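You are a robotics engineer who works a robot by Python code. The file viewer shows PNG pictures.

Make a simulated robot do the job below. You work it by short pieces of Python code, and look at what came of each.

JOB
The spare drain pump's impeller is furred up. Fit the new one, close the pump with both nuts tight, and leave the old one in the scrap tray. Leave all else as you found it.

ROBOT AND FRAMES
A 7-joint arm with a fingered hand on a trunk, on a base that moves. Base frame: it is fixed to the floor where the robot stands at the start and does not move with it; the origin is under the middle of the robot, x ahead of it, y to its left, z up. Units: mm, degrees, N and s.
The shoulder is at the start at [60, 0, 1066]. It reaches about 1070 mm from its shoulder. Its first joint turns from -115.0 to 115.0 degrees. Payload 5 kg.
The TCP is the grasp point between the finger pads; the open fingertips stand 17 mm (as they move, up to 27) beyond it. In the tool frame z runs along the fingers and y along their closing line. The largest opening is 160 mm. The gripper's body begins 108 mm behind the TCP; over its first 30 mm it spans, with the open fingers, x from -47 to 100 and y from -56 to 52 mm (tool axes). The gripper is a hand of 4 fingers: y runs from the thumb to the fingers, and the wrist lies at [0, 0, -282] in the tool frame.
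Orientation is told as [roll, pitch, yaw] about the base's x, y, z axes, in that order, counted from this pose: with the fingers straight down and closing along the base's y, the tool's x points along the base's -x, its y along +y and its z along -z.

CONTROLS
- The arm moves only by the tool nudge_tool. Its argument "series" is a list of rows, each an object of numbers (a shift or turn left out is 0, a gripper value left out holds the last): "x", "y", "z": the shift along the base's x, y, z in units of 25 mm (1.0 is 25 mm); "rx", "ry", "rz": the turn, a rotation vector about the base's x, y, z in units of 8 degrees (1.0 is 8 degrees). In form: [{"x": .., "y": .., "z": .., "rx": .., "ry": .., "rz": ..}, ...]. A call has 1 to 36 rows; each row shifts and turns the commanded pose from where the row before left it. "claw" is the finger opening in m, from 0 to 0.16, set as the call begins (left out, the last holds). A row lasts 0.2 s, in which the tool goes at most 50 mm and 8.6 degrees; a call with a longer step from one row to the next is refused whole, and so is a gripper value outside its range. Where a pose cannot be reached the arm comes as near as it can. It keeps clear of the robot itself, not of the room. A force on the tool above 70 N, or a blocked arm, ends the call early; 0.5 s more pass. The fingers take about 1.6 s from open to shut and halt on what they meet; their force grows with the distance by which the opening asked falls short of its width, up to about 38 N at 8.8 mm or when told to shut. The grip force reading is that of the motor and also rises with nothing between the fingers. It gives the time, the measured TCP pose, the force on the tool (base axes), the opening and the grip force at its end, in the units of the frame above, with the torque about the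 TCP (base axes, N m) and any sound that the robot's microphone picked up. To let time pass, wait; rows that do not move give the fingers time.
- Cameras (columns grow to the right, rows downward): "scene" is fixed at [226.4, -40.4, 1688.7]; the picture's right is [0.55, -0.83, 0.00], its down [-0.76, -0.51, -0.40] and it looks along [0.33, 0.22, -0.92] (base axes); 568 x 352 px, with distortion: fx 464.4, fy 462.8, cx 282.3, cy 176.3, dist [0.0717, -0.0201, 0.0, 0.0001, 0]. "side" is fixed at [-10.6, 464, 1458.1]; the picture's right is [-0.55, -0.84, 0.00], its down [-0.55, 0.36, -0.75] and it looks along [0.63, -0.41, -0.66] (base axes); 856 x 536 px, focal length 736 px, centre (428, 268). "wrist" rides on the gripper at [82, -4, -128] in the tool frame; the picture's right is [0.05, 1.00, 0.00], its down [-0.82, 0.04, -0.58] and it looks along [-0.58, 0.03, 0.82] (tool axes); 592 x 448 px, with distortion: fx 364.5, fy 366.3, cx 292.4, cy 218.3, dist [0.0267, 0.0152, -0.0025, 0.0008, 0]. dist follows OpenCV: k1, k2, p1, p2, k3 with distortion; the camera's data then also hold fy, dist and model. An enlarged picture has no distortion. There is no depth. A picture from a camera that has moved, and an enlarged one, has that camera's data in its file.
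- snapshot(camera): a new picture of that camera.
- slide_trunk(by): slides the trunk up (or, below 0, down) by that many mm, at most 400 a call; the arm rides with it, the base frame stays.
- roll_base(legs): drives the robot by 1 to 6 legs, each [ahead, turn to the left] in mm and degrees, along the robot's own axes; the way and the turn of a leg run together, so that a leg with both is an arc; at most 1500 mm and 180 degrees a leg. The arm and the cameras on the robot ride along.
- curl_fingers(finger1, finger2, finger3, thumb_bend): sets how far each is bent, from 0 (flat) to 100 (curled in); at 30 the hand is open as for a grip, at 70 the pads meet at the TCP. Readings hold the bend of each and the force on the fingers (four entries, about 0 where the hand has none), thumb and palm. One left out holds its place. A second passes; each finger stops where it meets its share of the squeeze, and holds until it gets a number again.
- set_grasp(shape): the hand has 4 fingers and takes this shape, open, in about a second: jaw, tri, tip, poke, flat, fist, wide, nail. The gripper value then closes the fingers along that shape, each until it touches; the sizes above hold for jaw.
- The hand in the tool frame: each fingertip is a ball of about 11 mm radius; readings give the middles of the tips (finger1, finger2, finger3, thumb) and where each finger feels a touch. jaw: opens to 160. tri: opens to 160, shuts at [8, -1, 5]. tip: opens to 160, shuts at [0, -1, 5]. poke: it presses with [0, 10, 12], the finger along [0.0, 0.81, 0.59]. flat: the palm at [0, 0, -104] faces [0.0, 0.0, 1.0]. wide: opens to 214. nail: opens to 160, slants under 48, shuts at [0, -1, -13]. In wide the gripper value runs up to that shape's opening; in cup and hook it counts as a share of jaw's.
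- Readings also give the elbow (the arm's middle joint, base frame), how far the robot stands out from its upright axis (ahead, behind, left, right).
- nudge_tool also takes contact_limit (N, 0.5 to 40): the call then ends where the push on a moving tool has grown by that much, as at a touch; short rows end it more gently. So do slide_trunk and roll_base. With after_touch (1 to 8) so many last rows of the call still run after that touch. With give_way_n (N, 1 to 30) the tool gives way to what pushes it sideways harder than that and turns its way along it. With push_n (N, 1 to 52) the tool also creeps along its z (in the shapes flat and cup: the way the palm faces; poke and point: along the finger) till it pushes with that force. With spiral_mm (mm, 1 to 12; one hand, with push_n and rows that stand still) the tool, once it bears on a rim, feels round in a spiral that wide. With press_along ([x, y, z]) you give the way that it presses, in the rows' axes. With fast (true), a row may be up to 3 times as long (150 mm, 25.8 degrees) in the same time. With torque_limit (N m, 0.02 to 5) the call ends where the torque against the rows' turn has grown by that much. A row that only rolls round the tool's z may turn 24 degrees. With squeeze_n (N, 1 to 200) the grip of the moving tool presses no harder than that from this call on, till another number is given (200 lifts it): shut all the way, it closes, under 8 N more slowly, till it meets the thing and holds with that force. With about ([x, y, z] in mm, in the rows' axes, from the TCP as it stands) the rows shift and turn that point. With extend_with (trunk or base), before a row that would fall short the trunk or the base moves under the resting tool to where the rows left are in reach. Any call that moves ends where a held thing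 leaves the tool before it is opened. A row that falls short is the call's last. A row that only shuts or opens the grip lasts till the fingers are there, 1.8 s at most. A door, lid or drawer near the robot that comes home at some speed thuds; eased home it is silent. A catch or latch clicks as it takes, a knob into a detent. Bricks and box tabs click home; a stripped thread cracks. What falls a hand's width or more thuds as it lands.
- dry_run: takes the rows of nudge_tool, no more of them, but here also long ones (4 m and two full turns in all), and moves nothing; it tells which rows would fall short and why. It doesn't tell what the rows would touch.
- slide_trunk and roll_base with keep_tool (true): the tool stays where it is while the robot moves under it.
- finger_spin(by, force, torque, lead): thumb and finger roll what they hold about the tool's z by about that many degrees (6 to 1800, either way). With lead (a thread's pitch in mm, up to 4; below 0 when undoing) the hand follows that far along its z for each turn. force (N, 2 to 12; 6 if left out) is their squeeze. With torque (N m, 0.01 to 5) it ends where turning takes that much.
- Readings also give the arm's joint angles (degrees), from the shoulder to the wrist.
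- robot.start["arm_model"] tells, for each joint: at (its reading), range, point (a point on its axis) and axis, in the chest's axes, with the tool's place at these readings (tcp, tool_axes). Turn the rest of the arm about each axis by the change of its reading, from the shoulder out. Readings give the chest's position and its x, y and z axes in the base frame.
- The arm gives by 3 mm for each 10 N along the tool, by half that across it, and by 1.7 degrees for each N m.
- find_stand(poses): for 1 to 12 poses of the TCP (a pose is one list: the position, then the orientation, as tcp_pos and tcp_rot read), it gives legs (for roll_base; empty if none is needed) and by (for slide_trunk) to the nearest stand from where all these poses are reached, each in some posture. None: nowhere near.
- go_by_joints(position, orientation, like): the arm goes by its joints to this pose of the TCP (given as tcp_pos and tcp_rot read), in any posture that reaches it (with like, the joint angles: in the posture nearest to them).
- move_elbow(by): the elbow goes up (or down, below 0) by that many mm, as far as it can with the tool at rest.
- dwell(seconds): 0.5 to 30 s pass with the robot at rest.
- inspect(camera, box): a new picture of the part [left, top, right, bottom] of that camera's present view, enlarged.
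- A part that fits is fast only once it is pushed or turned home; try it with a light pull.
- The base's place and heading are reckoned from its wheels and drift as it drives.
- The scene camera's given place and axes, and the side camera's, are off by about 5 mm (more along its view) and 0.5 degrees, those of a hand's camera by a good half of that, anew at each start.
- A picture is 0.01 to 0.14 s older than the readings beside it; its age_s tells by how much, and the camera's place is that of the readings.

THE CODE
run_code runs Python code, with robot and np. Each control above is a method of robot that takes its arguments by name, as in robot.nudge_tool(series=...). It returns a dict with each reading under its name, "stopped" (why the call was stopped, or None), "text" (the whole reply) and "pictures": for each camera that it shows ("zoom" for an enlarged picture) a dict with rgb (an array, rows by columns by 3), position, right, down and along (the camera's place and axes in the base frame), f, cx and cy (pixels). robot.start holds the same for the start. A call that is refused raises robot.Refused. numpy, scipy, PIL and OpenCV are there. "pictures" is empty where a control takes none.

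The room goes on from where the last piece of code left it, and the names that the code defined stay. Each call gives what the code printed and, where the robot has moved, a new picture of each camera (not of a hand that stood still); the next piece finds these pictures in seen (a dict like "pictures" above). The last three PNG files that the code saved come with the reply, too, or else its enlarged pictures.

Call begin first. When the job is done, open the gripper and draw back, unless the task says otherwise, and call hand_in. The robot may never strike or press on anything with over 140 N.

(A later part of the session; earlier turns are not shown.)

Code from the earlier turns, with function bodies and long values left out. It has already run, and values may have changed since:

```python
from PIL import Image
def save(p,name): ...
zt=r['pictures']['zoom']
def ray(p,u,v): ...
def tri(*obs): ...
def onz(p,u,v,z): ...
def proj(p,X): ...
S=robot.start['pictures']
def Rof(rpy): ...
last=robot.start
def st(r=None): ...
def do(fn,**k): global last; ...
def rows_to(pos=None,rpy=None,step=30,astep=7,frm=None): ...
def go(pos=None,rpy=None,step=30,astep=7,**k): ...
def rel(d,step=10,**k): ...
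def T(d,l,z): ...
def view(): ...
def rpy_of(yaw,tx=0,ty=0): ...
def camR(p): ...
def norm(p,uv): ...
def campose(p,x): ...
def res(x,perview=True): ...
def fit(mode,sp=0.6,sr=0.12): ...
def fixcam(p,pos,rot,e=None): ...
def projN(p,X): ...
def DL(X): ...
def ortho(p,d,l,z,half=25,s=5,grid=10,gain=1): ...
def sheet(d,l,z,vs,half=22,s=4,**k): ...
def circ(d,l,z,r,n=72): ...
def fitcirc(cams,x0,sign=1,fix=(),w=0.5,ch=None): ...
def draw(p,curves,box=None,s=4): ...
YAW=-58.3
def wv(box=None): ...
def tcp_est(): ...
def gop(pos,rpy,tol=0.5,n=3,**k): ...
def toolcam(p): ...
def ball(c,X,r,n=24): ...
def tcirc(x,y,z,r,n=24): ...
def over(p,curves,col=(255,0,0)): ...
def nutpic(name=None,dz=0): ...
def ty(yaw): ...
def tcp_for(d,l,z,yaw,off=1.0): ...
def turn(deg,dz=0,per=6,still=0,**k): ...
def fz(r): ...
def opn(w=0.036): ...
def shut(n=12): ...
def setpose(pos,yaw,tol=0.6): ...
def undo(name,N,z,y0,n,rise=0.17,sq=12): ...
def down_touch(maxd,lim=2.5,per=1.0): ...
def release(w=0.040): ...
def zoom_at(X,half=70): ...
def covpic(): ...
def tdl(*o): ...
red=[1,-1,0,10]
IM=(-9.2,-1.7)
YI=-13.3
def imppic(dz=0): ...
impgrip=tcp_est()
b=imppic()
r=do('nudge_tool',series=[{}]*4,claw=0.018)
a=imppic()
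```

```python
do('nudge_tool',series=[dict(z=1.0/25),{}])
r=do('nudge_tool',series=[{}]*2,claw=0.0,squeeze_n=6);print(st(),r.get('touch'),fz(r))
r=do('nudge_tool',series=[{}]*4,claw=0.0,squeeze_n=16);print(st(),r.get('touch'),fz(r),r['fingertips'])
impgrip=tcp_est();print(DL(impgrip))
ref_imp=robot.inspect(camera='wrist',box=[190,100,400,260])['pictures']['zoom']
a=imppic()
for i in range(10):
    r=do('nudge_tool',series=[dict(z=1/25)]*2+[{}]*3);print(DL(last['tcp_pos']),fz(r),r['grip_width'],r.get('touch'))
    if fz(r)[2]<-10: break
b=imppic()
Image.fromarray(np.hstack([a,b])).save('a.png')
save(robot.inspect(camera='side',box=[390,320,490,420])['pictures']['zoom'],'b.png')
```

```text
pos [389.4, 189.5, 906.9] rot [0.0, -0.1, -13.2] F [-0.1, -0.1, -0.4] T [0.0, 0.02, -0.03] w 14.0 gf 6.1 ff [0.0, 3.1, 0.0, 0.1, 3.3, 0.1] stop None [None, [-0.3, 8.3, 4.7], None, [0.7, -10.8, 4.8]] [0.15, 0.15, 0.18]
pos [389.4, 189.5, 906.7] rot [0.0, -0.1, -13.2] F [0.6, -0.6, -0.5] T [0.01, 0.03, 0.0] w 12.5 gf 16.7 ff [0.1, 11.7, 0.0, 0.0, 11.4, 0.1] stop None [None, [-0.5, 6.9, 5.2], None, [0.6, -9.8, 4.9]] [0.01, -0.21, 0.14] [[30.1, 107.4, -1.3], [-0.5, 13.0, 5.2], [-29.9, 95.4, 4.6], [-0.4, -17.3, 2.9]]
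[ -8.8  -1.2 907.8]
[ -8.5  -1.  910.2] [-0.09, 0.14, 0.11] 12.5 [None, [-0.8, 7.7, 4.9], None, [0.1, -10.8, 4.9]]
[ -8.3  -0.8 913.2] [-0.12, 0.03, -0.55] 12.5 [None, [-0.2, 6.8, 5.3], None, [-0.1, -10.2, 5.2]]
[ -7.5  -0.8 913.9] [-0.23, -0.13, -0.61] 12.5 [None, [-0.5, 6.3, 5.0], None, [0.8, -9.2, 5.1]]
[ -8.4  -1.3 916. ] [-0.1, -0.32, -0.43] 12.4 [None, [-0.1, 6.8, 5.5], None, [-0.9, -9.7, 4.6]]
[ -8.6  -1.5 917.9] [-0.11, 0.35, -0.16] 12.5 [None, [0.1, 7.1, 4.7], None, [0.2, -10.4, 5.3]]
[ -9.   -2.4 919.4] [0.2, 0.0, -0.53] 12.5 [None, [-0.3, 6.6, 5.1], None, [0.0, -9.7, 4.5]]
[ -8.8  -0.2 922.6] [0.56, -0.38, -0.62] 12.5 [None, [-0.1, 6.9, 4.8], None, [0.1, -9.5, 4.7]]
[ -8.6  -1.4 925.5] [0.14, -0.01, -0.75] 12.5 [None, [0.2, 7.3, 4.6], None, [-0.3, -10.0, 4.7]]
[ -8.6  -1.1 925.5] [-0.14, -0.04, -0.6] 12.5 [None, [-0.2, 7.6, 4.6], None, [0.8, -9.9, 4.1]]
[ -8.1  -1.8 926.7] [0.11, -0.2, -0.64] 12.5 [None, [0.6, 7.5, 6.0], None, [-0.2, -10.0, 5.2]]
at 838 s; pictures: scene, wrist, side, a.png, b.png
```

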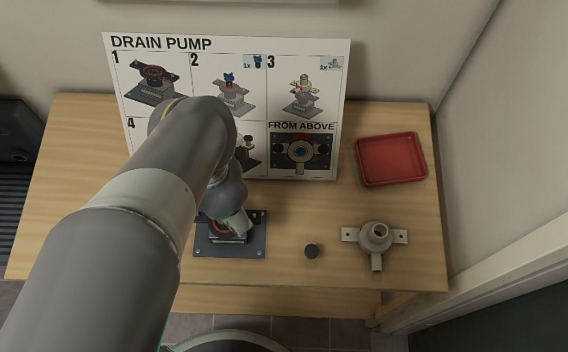

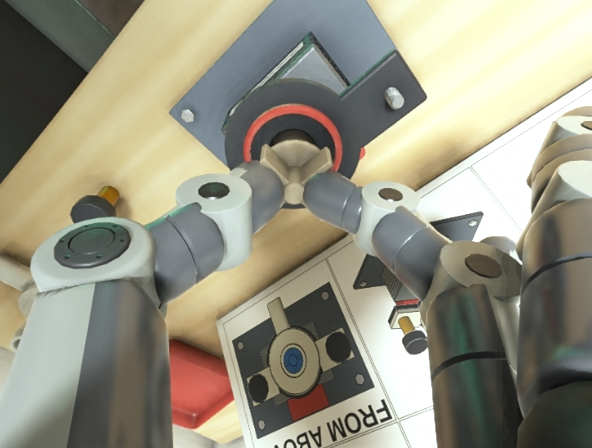

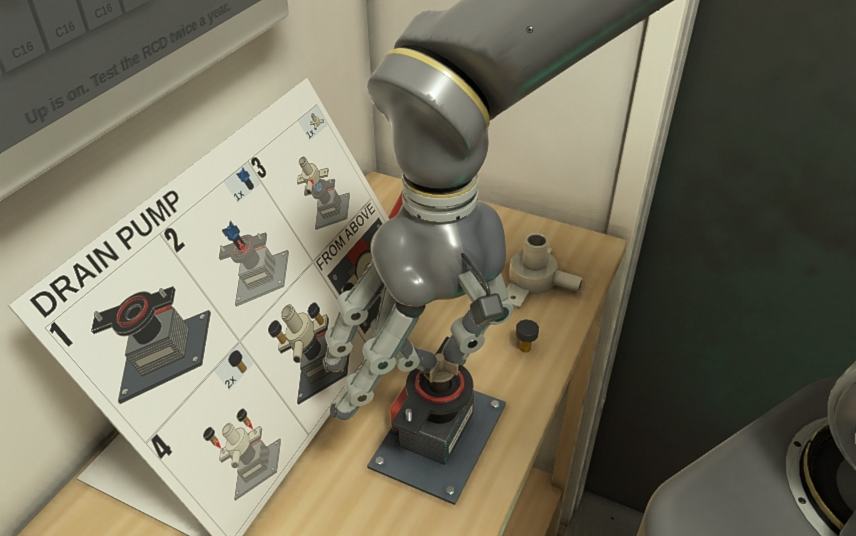

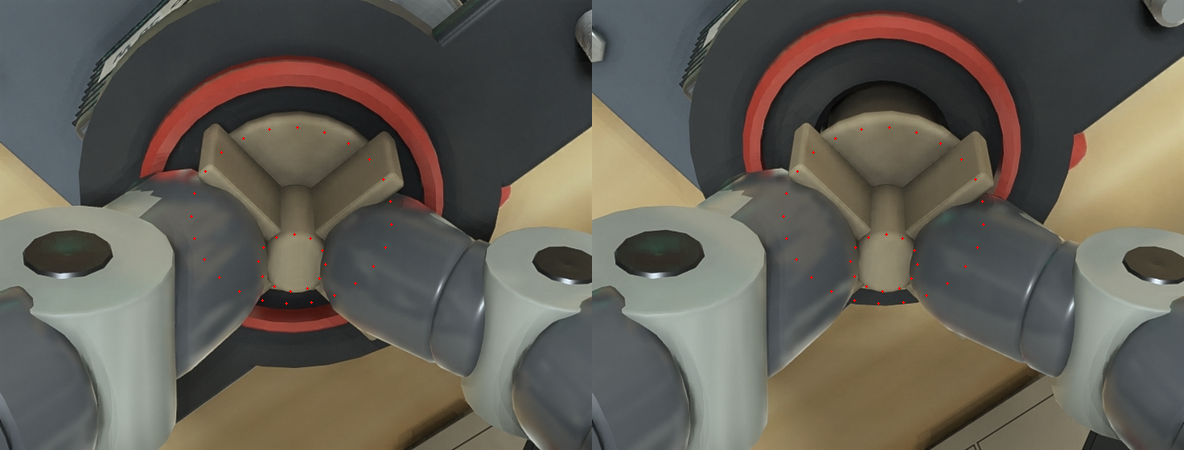

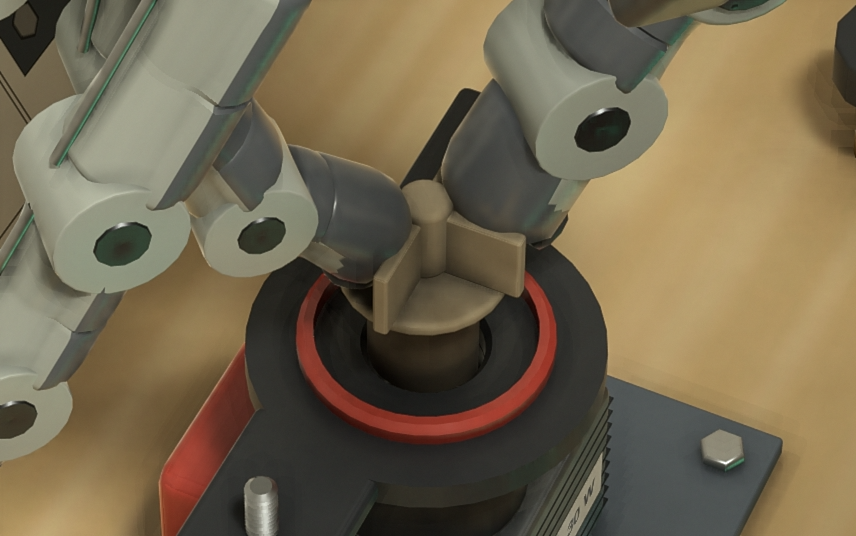

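```python
rel([0,0,16],step=3,contact_limit=5)
rel([0,0,25],step=8)
save(robot.inspect(camera='side',box=[380,290,500,420])['pictures']['zoom'],'b.png')
go(T(-9,-2,1010),[0,0,YI],step=15)
go(T(10,-200,1010),[0,0,YAW],step=18,astep=5)
print(robot.dry_run(series=rows_to(T(30,-310,1000),[0,0,YAW])+rows_to(T(155,-318,1000),[0,0,YAW],frm=(T(30,-310,1000),[0,0,YAW]))+[dict(z=-2)]*3)['text'])
c=wv();sc=S['scene']
for nm,uv in dict(a=(124,97),b=(362,67),c=(416,258),d=(167,292)).items(): print(nm,DL(onz(zt,*uv,822)))
print('wall',DL(onz(sc,447,291,800)),DL(onz(sc,429,102,800)))
Image.fromarray(np.hstack([ortho(c,150,-330,822,150,2,grid=50),ortho(sc,150,-330,822,150,2,grid=50)])).save('a.png')
```

```text
pos [389.0, 188.8, 945.3] rot [0.0, -0.1, -13.3] F [-0.2, 0.1, 0.0] T [0.01, 0.01, -0.03] w 12.5 gf 16.2 ff [0.0, 12.4, 0.1, 0.1, 12.3, 0.0] stop None
pos [389.6, 187.7, 968.5] rot [0.2, -0.3, -13.2] F [0.9, -0.1, 0.0] T [0.01, -0.01, -0.04] w 12.2 gf 16.1 ff [0.0, 12.4, 0.1, 0.1, 12.5, 0.0] stop None
pos [389.1, 191.8, 1010.2] rot [-0.1, 0.1, -13.2] F [0.5, -0.8, -0.1] T [0.0, -0.05, 0.02] w 12.3 gf 16.1 ff [0.0, 13.2, 0.0, 0.0, 13.4, 0.1] stop None
pos [508.5, 28.4, 1010.5] rot [-0.2, 0.2, -58.2] F [-0.2, 0.0, -0.8] T [0.0, -0.02, 0.0] w 12.3 gf 15.5 ff [0.1, 13.3, 0.0, 0.1, 13.3, 0.0] stop None
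every row is in reach
fingertips at the last pose, as now bent (base frame): [[767.0, 84.0, 849.0], [706.0, 11.0, 846.0], [792.0, 29.0, 847.0], [680.0, -4.0, 847.0]]
a [ 203.8 -249.9  822. ]
b [ 225.7 -373.1  822. ]
c [ 118.9 -391.4  822. ]
d [  96.4 -268.   822. ]
wall [-102.2 -413.3  800. ] [ 313.4 -418.4  800. ]
at 844 s; pictures: scene, wrist, side, b.png, a.png
```

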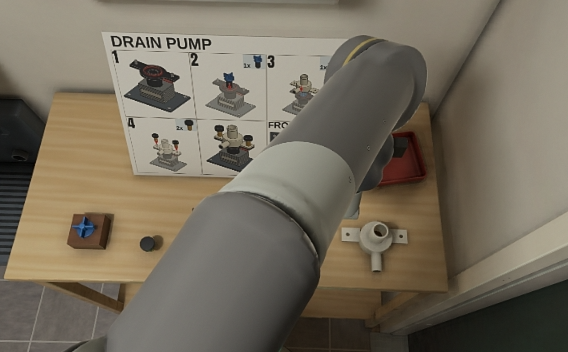

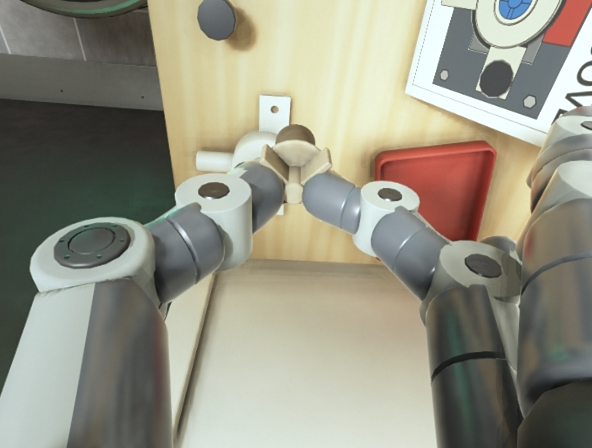

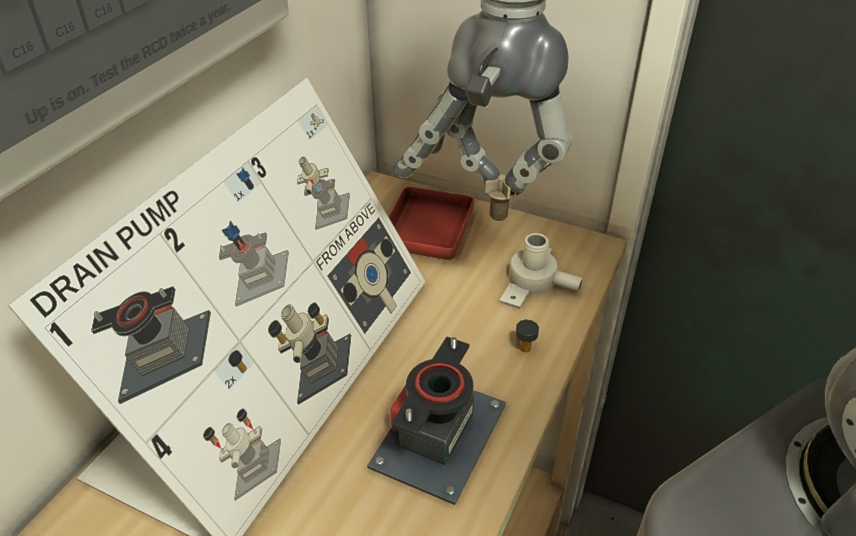

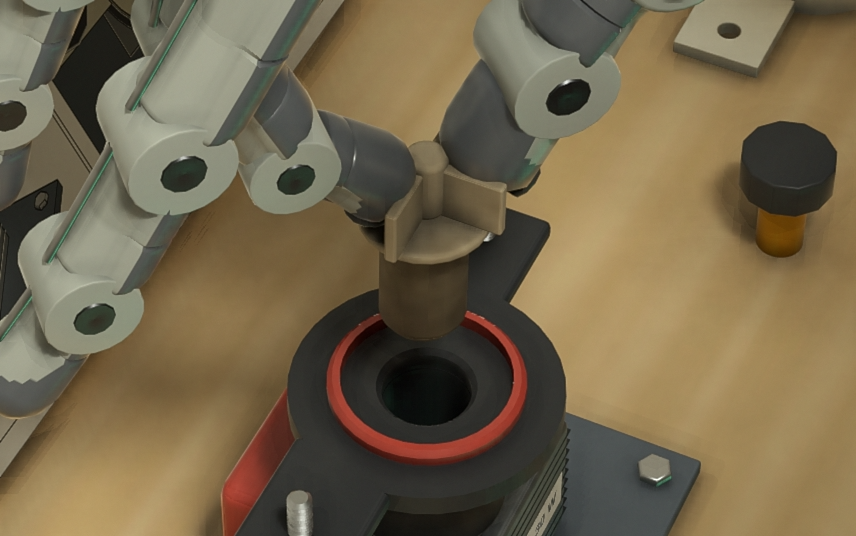

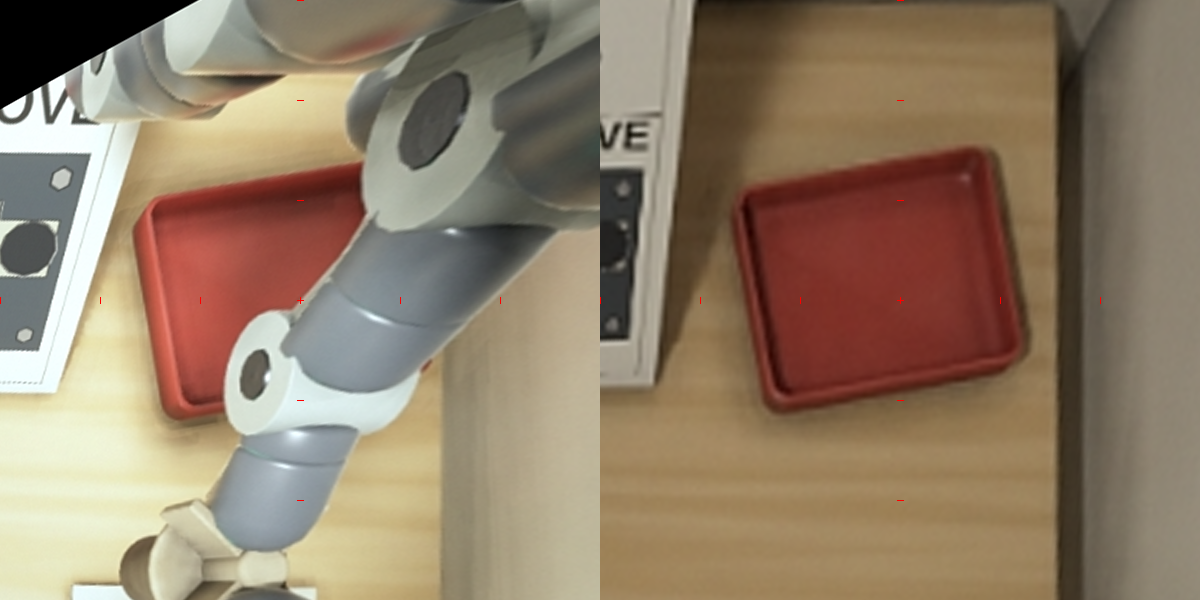

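```python
go(T(30,-318,990),[0,0,YAW],step=18,contact_limit=8)
go(T(152,-320,940),[0,0,YAW],step=15,contact_limit=6)
if not last['stopped']:
    go(T(152,-320,875),[0,0,YAW],step=10,contact_limit=4)
if not last['stopped']:
    down_touch(34)
print(last['elbow'])
save(robot.inspect(camera='side',box=[360,140,520,280])['pictures']['zoom'],'b.png')
```

```text
pos [587.9, -60.8, 991.8] rot [0.1, -0.2, -58.7] F [-0.2, -0.3, 0.1] T [0.05, -0.03, -0.01] w 12.3 gf 15.8 ff [0.0, 13.4, 0.0, 0.0, 13.4, 0.0] stop None
pos [693.6, 2.2, 937.4] rot [0.0, -0.1, -58.1] F [-0.4, 0.3, -0.3] T [-0.01, 0.0, 0.0] w 12.3 gf 15.6 ff [0.0, 13.6, 0.0, 0.0, 13.7, 0.0] stop None
pos [692.4, 1.1, 875.5] rot [0.0, -0.1, -58.1] F [0.0, -0.5, -0.9] T [0.01, 0.02, -0.03] w 12.3 gf 15.8 ff [0.0, 13.6, 0.1, 0.0, 13.7, 0.0] stop None
touch [ 151.7 -321.   861. ] [0.1, 0.3, -58.1] [-0.02, -0.16, 0.6] 12.4
[346.6, -17.3, 1328.3]
at 863 s; pictures: scene, wrist, side, b.png
```

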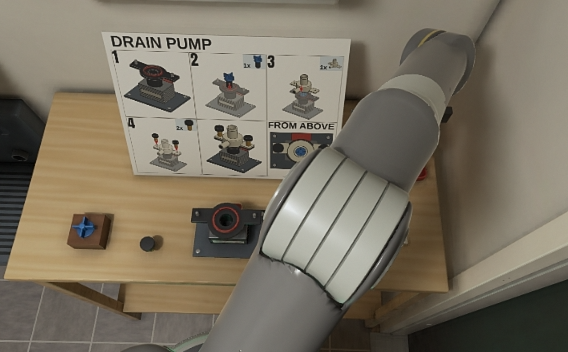

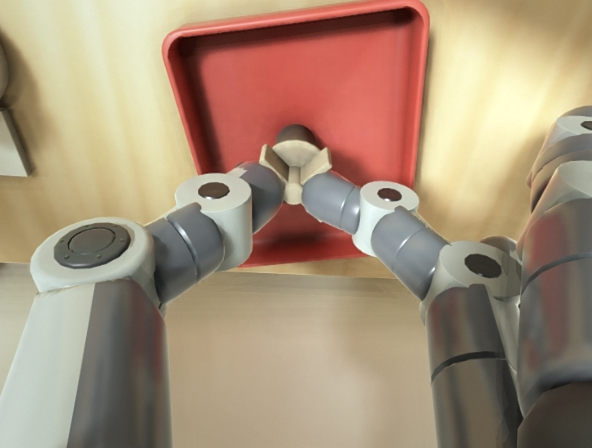

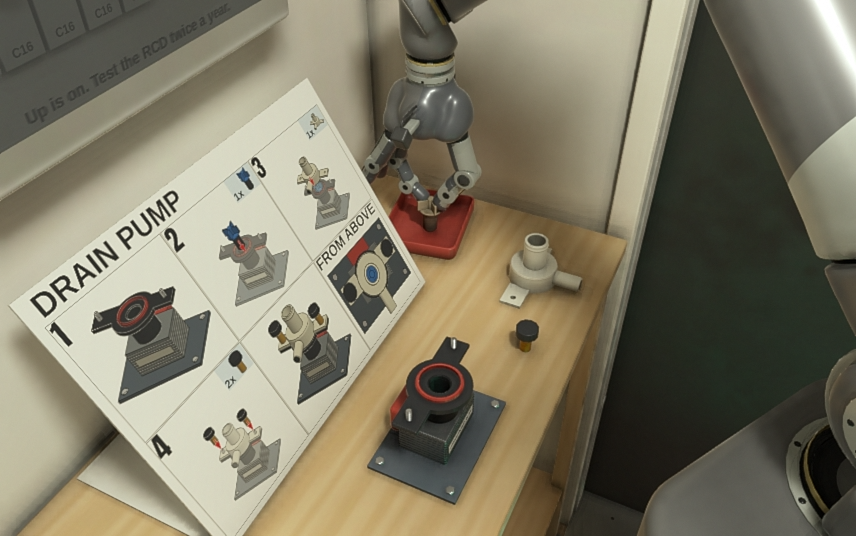

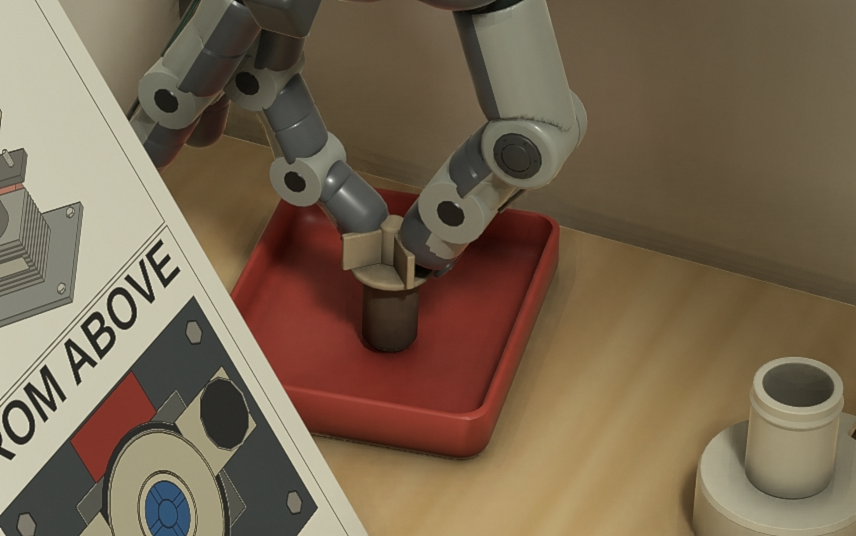

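```python
release(0.034)
rel([0,0,30],step=6)
go(T(152,-320,945),[0,0,YAW],step=15,contact_limit=6)
go(T(20,-310,990),[0,0,YAW],step=20)
go(T(-9,-30,980),[0,0,YAW],step=25)
wl=[]
for pos,yw in [(T(-9,-30,960),YAW),(T(-9,-2,935),YI),(T(15,-2,960),31.7)]:
    go(pos,[0,0,yw],step=25);do('dwell',seconds=0.5);wl.append(zoom_at(T(-9,-2,885),70))
print('seal out',fitcirc(wl,[-9,-2,885,25],sign=-1,w=0.3,ch=red))
print('seal in',fitcirc(wl,[-9,-2,887,21.5],sign=1,w=0.3,ch=red))
print('well',fitcirc(wl,[-9,-2,883,12],sign=1,w=0.3))
Image.fromarray(np.hstack([c['rgb'][:440] for c in wl])).save('a.png')
go(T(-15,100,985),[0,0,YI],step=25)
go(T(-15,265,950),[0,0,YI],step=25)
```

```text
11.6 6.8 [0.0, 7.1, 0.0, 0.0, 8.4, 0.0] [-0.28, 0.06, 1.29]
12.3 2.9 [0.1, 4.3, 0.0, 0.0, 4.9, 0.1] [0.13, 0.15, 1.89]
pos [693.2, 0.8, 861.4] rot [0.1, 0.3, -58.1] F [0.7, 0.5, 0.4] T [-0.01, -0.01, -0.04] w 34.1 gf 0.1 ff [0.0, 0.0, 0.1, 0.0, 0.1, 0.0] stop None
pos [693.0, 1.0, 892.3] rot [0.2, 0.3, -58.1] F [0.2, 0.1, 0.9] T [-0.02, -0.01, -0.01] w 34.1 gf 0.1 ff [0.1, 0.1, 0.0, 0.0, 0.1, 0.0] stop None
pos [693.1, 1.5, 944.7] rot [0.2, -0.1, -58.6] F [-0.3, 0.1, -0.4] T [0.04, -0.01, 0.0] w 34.1 gf 0.0 ff [0.1, 0.0, 0.0, 0.0, 0.0, 0.1] stop None
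pos [574.5, -58.4, 989.2] rot [-0.2, -0.1, -58.1] F [0.6, 0.6, -0.9] T [0.01, -0.03, -0.04] w 34.3 gf 0.0 ff [0.0, 0.0, 0.0, 0.0, 0.0, 0.0] stop None
pos [404.0, 161.4, 978.3] rot [-0.1, 0.0, -58.7] F [-0.2, -1.2, 0.9] T [0.0, -0.02, 0.02] w 34.3 gf 0.0 ff [0.0, 0.0, 0.0, 0.0, 0.1, 0.0] stop None
pos [403.3, 166.7, 960.9] rot [-0.2, 0.1, -58.3] F [0.5, -0.6, 0.6] T [0.0, 0.03, 0.0] w 34.3 gf 0.2 ff [0.0, 0.0, 0.0, 0.0, 0.0, 0.0] stop None
pos [389.5, 190.7, 935.1] rot [0.1, -0.1, -13.1] F [-0.3, 0.1, 0.0] T [0.01, 0.03, -0.02] w 34.3 gf 0.0 ff [0.0, 0.0, 0.0, 0.0, 0.0, 0.0] stop None
pos [410.6, 199.3, 960.0] rot [0.2, -0.1, 31.8] F [0.0, -0.7, 0.9] T [-0.01, -0.03, 0.03] w 34.3 gf 0.1 ff [0.0, 0.0, 0.1, 0.1, 0.0, 0.1] stop None
seal out (array([ -8.87,  -2.08, 884.42,  24.97]), np.float64(4.31))
seal in (array([ -8.92,  -2.06, 885.86,  21.56]), np.float64(3.04))
well (array([ -8.9 ,  -2.06, 881.9 ,  12.67]), np.float64(1.27))
pos [331.6, 274.3, 986.2] rot [0.1, 0.1, -13.3] F [1.3, 0.4, -0.8] T [0.02, 0.04, -0.01] w 34.3 gf 0.0 ff [0.0, 0.0, 0.0, 0.0, 0.0, 0.0] stop None
pos [241.9, 410.5, 950.3] rot [-0.1, -0.1, -13.2] F [-0.2, 0.1, 0.2] T [-0.02, 0.01, -0.03] w 34.3 gf 0.0 ff [0.0, 0.0, 0.1, 0.0, 0.0, 0.0] stop None
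at 885 s; pictures: scene, wrist, side, a.png
```

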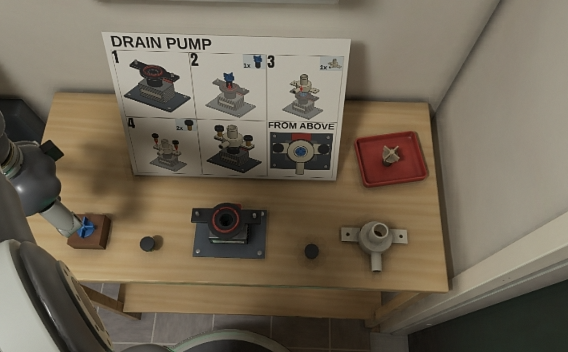

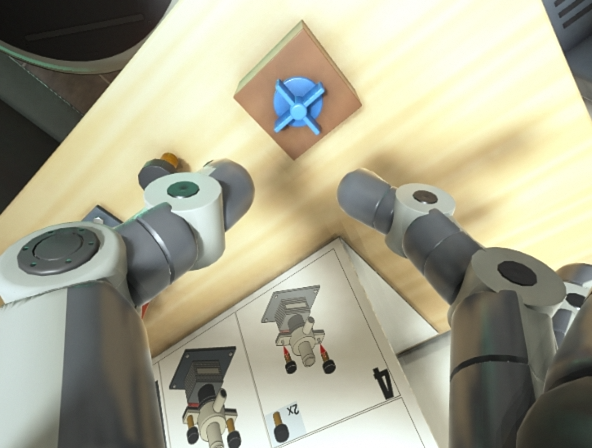

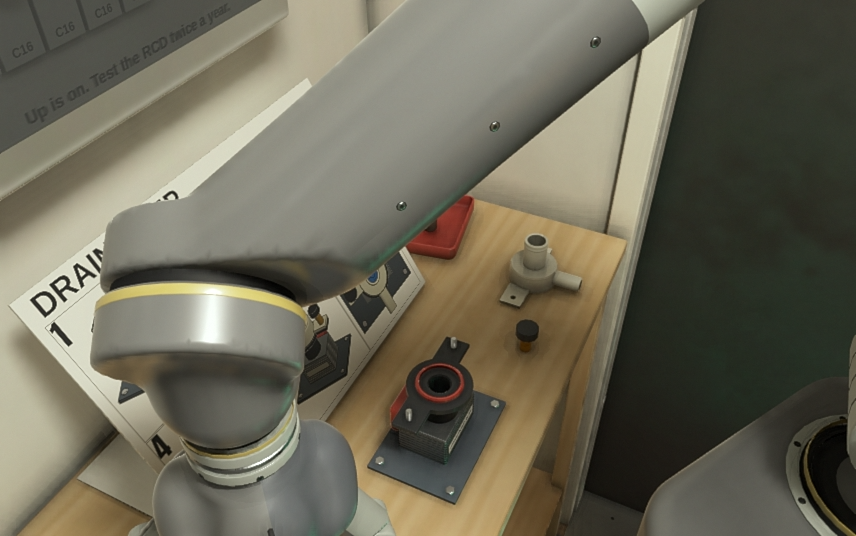

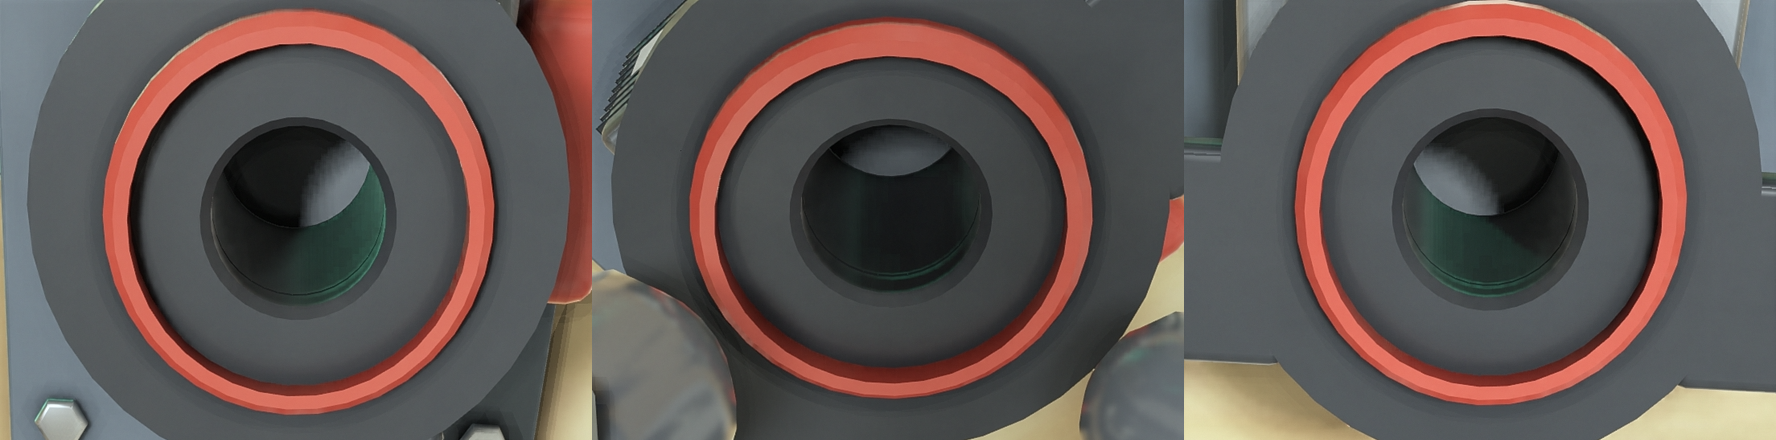

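```python
WELL=(-8.9,-1.9)
nv=[]
for pos,yw in [(T(-15,268,925),YI),(T(-15,262,925),YAW),(T(-15,268,925),25)]:
    go(pos,[0,0,yw],step=25);do('dwell',seconds=0.5);nv.append(zoom_at(T(-15,268,848),60))
print(last['elbow'],last['joint angles'])
blue=[-1,0,1,60]
print('disc',fitcirc(nv,[-15,268,843,16],sign=-1,w=0.3,ch=blue))
Image.fromarray(np.hstack([c['rgb'][:440] for c in nv])).save('a.png')
```

```text
pos [244.3, 415.9, 924.1] rot [-0.1, 0.0, -13.2] F [0.4, -0.6, 0.4] T [0.03, -0.02, 0.0] w 34.3 gf 0.1 ff [0.0, 0.0, 0.1, 0.0, 0.1, 0.0] stop None
pos [247.0, 410.9, 923.3] rot [-0.1, 0.1, -58.5] F [0.5, -0.3, -0.5] T [0.0, 0.01, 0.01] w 34.3 gf 0.1 ff [0.1, 0.0, 0.1, 0.0, 0.0, 0.0] stop None
pos [242.7, 416.5, 926.9] rot [0.1, 0.2, 25.2] F [1.5, -0.4, 0.4] T [0.05, -0.01, 0.01] w 34.3 gf 0.2 ff [0.1, 0.1, 0.1, 0.0, 0.0, 0.0] stop None
[173.5, 90.6, 1424.3] [-28.6, 17.8, 42.7, 116.8, -31.3, 59.6, -51.3]
disc (array([-18.05, 267.98, 842.82,  18.  ]), np.float64(1.01))
at 892 s; pictures: scene, wrist, side, a.png
```

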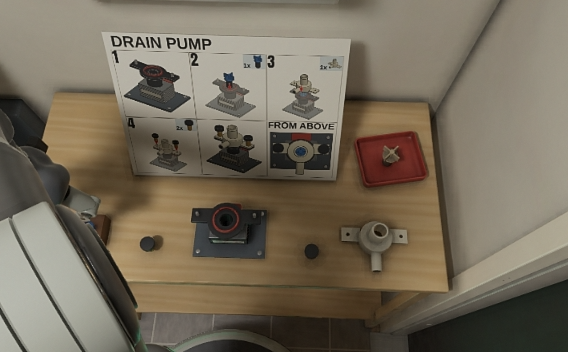

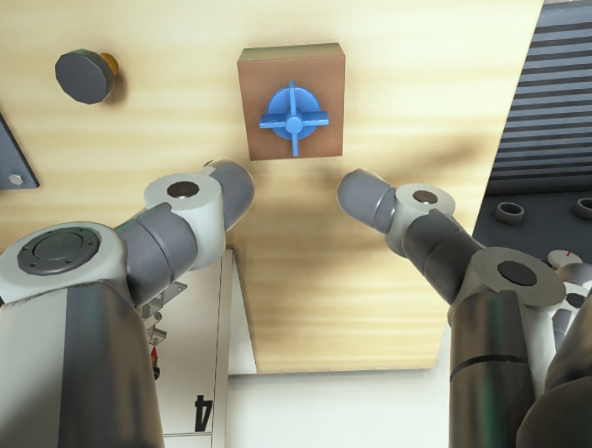

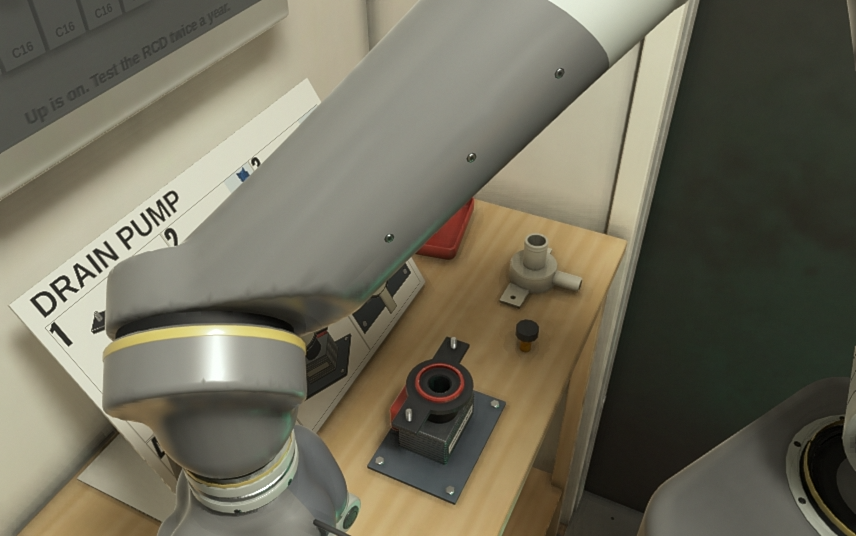

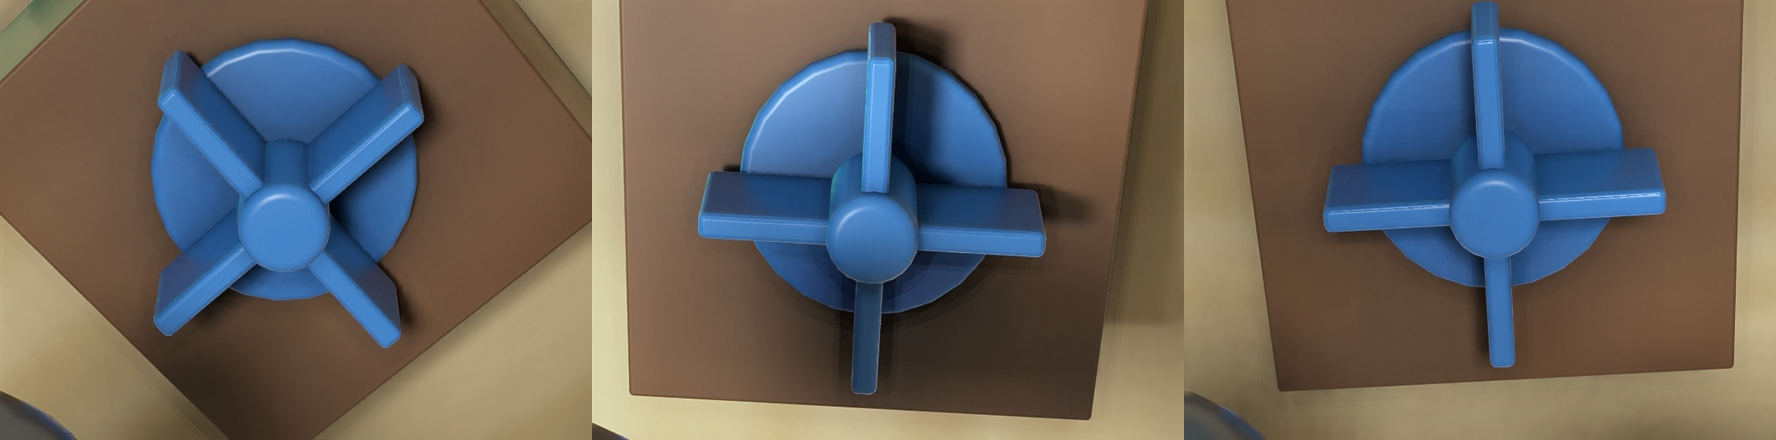

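```python
h,e=tdl((nv[0],284,229),(nv[1],279,240),(nv[2],310,215));print(h,e)
B=[tdl((nv[0],393,342),(nv[1],453,244),(nv[2],319,365)),tdl((nv[0],167,97),(nv[1],107,223),(nv[2],302,41)),tdl((nv[0],162,328),(nv[1],272,392),(nv[2],141,220)),tdl((nv[0],416,116),(nv[1],289,62),(nv[2],480,201))]
for b in B: print(b)
m=np.mean([b[0] for b in B],0);v=B[0][0]-B[1][0];w=B[3][0]-B[2][0]
ang=(np.degrees(np.arctan2(v[1],v[0]))+np.degrees(np.arctan2(-w[0],w[1])))/2;print(m,ang)
print('disc',fitcirc(nv,[h[0],h[1],h[2]-15,16],sign=-1,w=0.3,ch=blue))
NI=(float(m[0]),float(m[1]));YN=-13.5+ang
do('nudge_tool',series=[{}]*3,claw=0.022)
gop(tcp_for(*NI,m[2]+35,YN,0.5),[0,0,YN],step=15)
gop(tcp_for(*NI,m[2]+18,YN,0.5),[0,0,YN],step=8,contact_limit=3)
Image.fromarray(imppic(12)).save('a.png')
```

```text
[-18.  268.8 854.2] [0.6, 0.7, 1.1]
(array([  1.8, 268.8, 852.3]), [0.7, 0.7, 1.1])
(array([-37.4, 269.2, 852.9]), [0.6, 0.6, 1.0])
(array([-17.9, 249.3, 852. ]), [0.5, 0.7, 1.0])
(array([-17.9, 288.2, 853.5]), [0.7, 0.7, 1.3])
[-17.85 268.88 852.67] -0.2923152603525724
disc (array([-17.35, 267.77, 834.64,  16.32]), np.float64(2.94))
pos [239.8, 414.2, 886.4] rot [0.0, -0.3, -13.8] F [-0.5, -0.7, -0.5] T [0.0, 0.01, 0.01] w 21.6 gf 0.0 ff [0.0, 0.1, 0.1, 0.0, 0.0, 0.1] stop None
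  -> [-17.5 269.8 887.4] [-0.1, 0.1, -14.0] [0.9, 0.2, 0.0] None
pos [240.8, 414.0, 871.5] rot [-0.2, 0.0, -14.0] F [-0.4, 0.0, -0.2] T [0.02, 0.0, 0.04] w 21.6 gf 0.0 ff [0.1, 0.1, 0.1, 0.0, 0.1, 0.0] stop None
  -> [-17.8 269.2 871.1] [0.0, -0.2, -13.6] [0.2, -0.2, 0.7] None
at 898 s; pictures: scene, wrist, side, a.png
```

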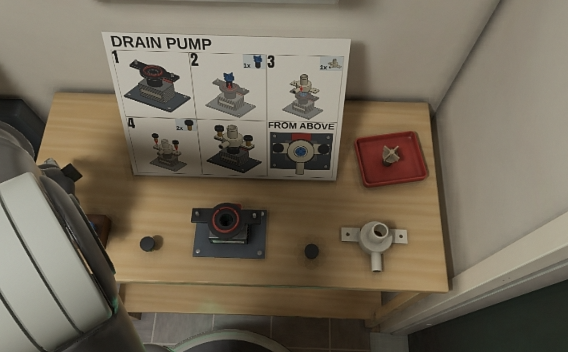

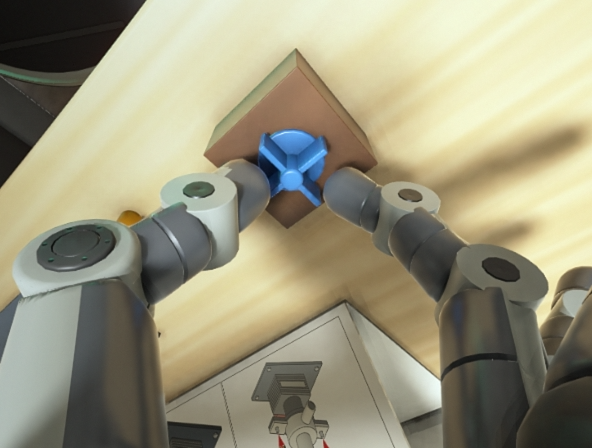

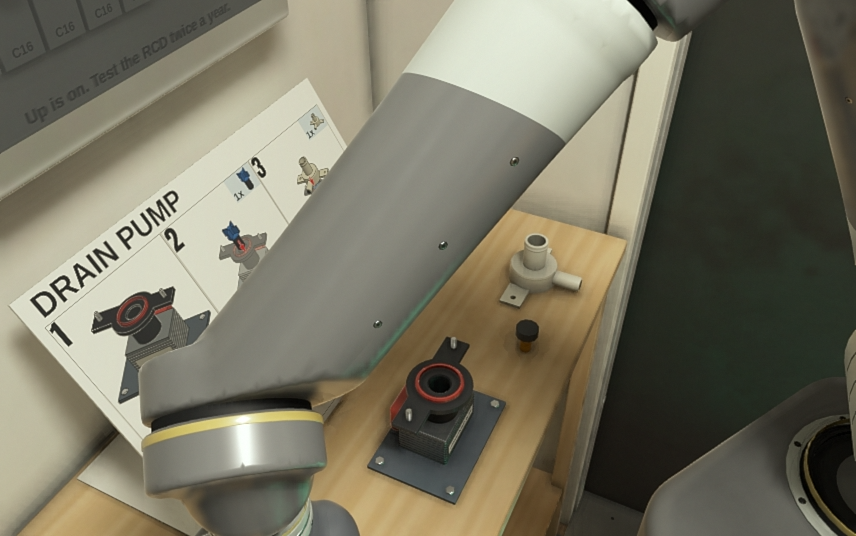

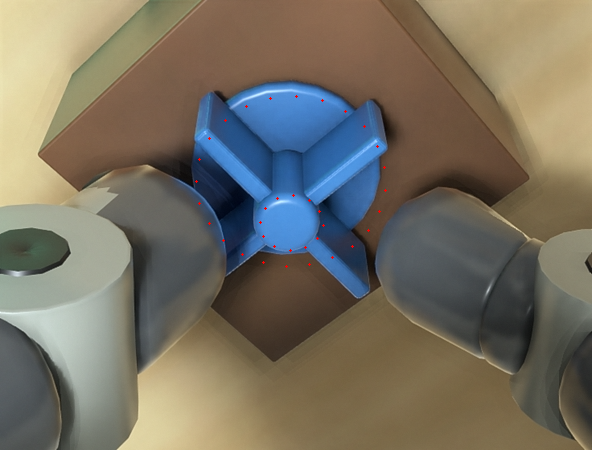

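```python
do('nudge_tool',series=[dict(x=-0.2/25,y=-0.6/25),{}])
down_touch(12,lim=2.0,per=0.6);print(last.get('touch'))
if last['mean force'][2]>0.5: do('nudge_tool',series=[dict(z=0.8/25),{}])
r=do('nudge_tool',series=[{}]*2,claw=0.0,squeeze_n=6);print(st(),r.get('touch'),fz(r))
r=do('nudge_tool',series=[{}]*4,claw=0.0,squeeze_n=16);print(st(),r.get('touch'),fz(r),r['fingertips'])
print(DL(tcp_est()))
z=robot.inspect(camera='wrist',box=[190,100,400,260])['pictures']['zoom']
Image.fromarray(np.hstack([ref_imp['rgb'],z['rgb'],(ref_imp['rgb']//2+z['rgb']//2)])).save('a.png')
```

```text
no touch [-16.1 269.4 859. ] [0.0, -0.2, -13.7] [-0.23, 0.33, -0.01] 21.6
None
pos [242.3, 416.5, 857.9] rot [0.0, -0.2, -13.6] F [0.3, -1.6, 0.1] T [0.02, 0.01, 0.0] w 10.8 gf 6.0 ff [0.1, 4.5, 0.0, 0.1, 4.5, 0.0] stop None [None, [0.0, 7.4, 5.0], None, [-0.6, -11.3, 3.2]] [-0.31, -0.38, -0.01]
pos [242.3, 416.5, 858.0] rot [0.0, -0.2, -13.7] F [0.4, 0.7, -0.6] T [-0.01, -0.02, 0.03] w 9.7 gf 16.5 ff [0.0, 12.3, 0.0, 0.0, 12.1, 0.0] stop None [None, [-0.2, 7.4, 5.8], None, [-0.3, -10.3, 4.5]] [0.2, 0.22, 0.03] [[29.4, 94.1, 5.1], [-0.1, 12.4, 6.2], [-30.3, 93.7, 4.6], [0.4, -16.7, 5.1]]
[-16.  269.4 858.9]
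at 906 s; pictures: scene, wrist, side, a.png
```

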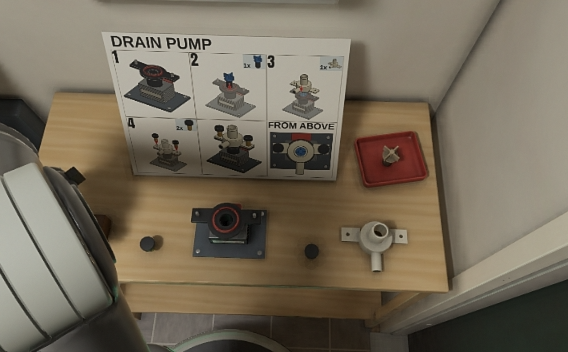

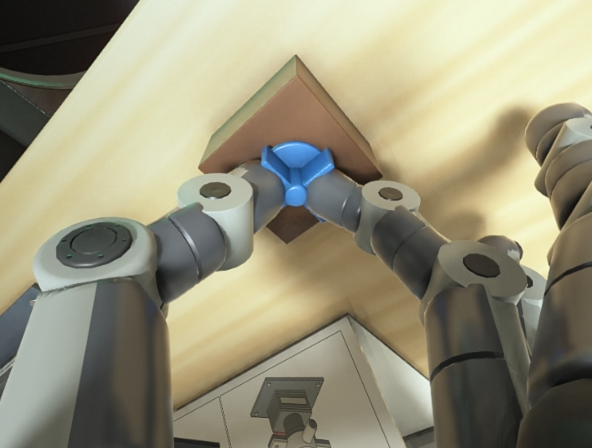

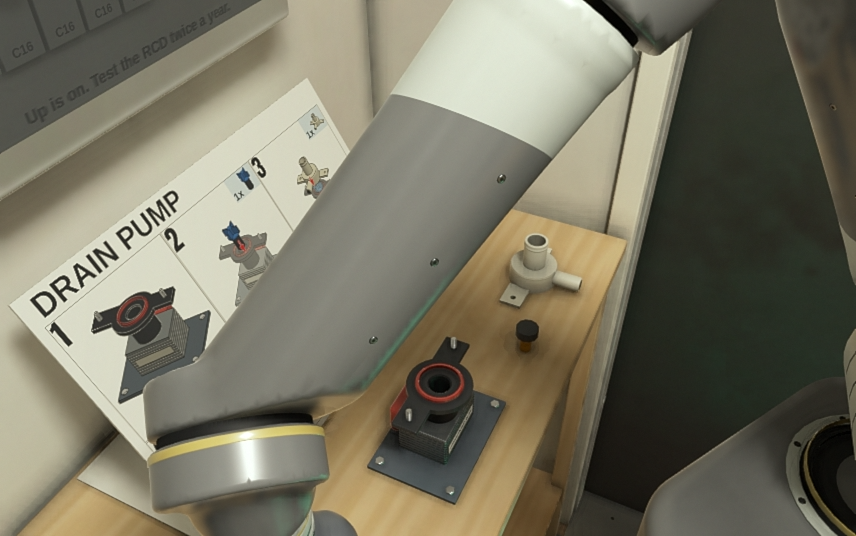

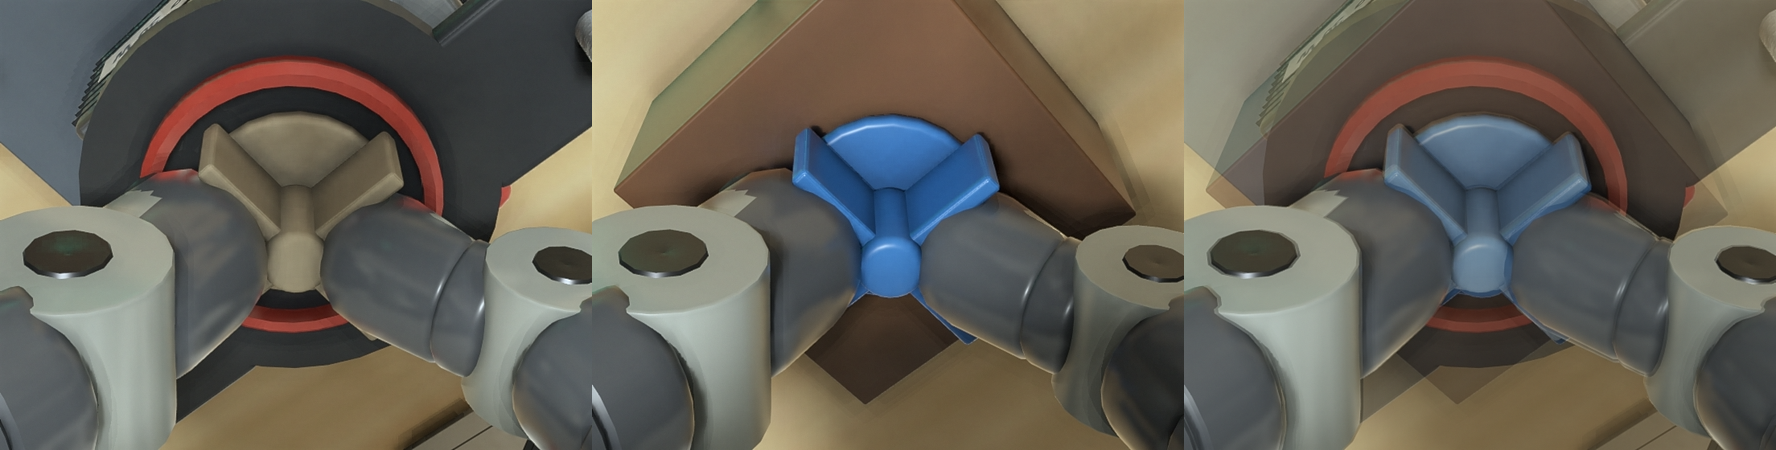

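```python
for i in range(4):
    r=do('nudge_tool',series=[dict(z=1.25/25)]*4+[{}]*2,contact_limit=5);print(DL(last['tcp_pos']),fz(r),r['grip_width'],r['stopped'])
rel([0,0,30],step=4,contact_limit=5)
z1=robot.inspect(camera='wrist',box=[190,80,400,240])['pictures']['zoom']
go(T(-17,269,985),[0,0,YI],step=15)
go(tcp_for(*WELL,985,YI,0.2),[0,0,YI],step=18)
gop(tcp_for(*WELL,950,YI,0.2),[0,0,YI],step=10,contact_limit=4)
z2=robot.inspect(camera='wrist',box=[190,80,400,240])['pictures']['zoom']
tc=toolcam(z2)
Image.fromarray(np.hstack([z1['rgb'],over(tc,[tcirc(0,-0.2,3.5,5,12),tcirc(0,-0.2,20.5,16),tcirc(0,-0.2,56,10.5)])])).save('a.png')
sz=robot.inspect(camera='side',box=[390,310,490,410])['pictures']['zoom'];save(sz,'b.png')
```

```text
[-17.5 268.6 862.7] [0.24, -0.38, -0.64] 9.7 None
[-16.5 268.5 869.2] [-0.17, 0.16, -0.15] 9.7 None
[-16.7 269.9 873.6] [0.13, 0.06, -0.66] 9.7 None
[-17.5 268.6 878.1] [0.46, -0.44, -0.71] 9.7 None
pos [239.7, 415.3, 909.0] rot [0.0, -0.2, -13.7] F [0.5, 1.1, -0.5] T [0.0, 0.0, -0.04] w 9.7 gf 15.9 ff [0.0, 12.4, 0.1, 0.0, 12.2, 0.0] stop None
pos [242.0, 416.7, 984.4] rot [0.1, 0.2, -13.3] F [-0.2, -0.3, -0.8] T [-0.01, -0.01, 0.01] w 9.7 gf 16.2 ff [0.0, 12.5, 0.0, 0.0, 12.4, 0.0] stop None
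pos [391.2, 188.6, 984.1] rot [-0.2, -0.1, -13.0] F [0.2, -0.2, -0.8] T [0.03, 0.01, 0.04] w 9.7 gf 15.9 ff [0.0, 13.1, 0.0, 0.2, 12.7, 0.0] stop None
pos [387.7, 190.0, 949.8] rot [0.2, 0.3, -13.6] F [-0.3, -0.9, -1.9] T [0.02, -0.03, 0.01] w 9.6 gf 15.8 ff [0.1, 13.1, 0.0, 0.1, 12.7, 0.0] stop None
  -> [ -9.   -1.8 950.2] [-0.2, -0.2, -13.1] [-0.1, -0.4, -1.3] None
at 923 s; pictures: scene, wrist, side, a.png, b.png
```

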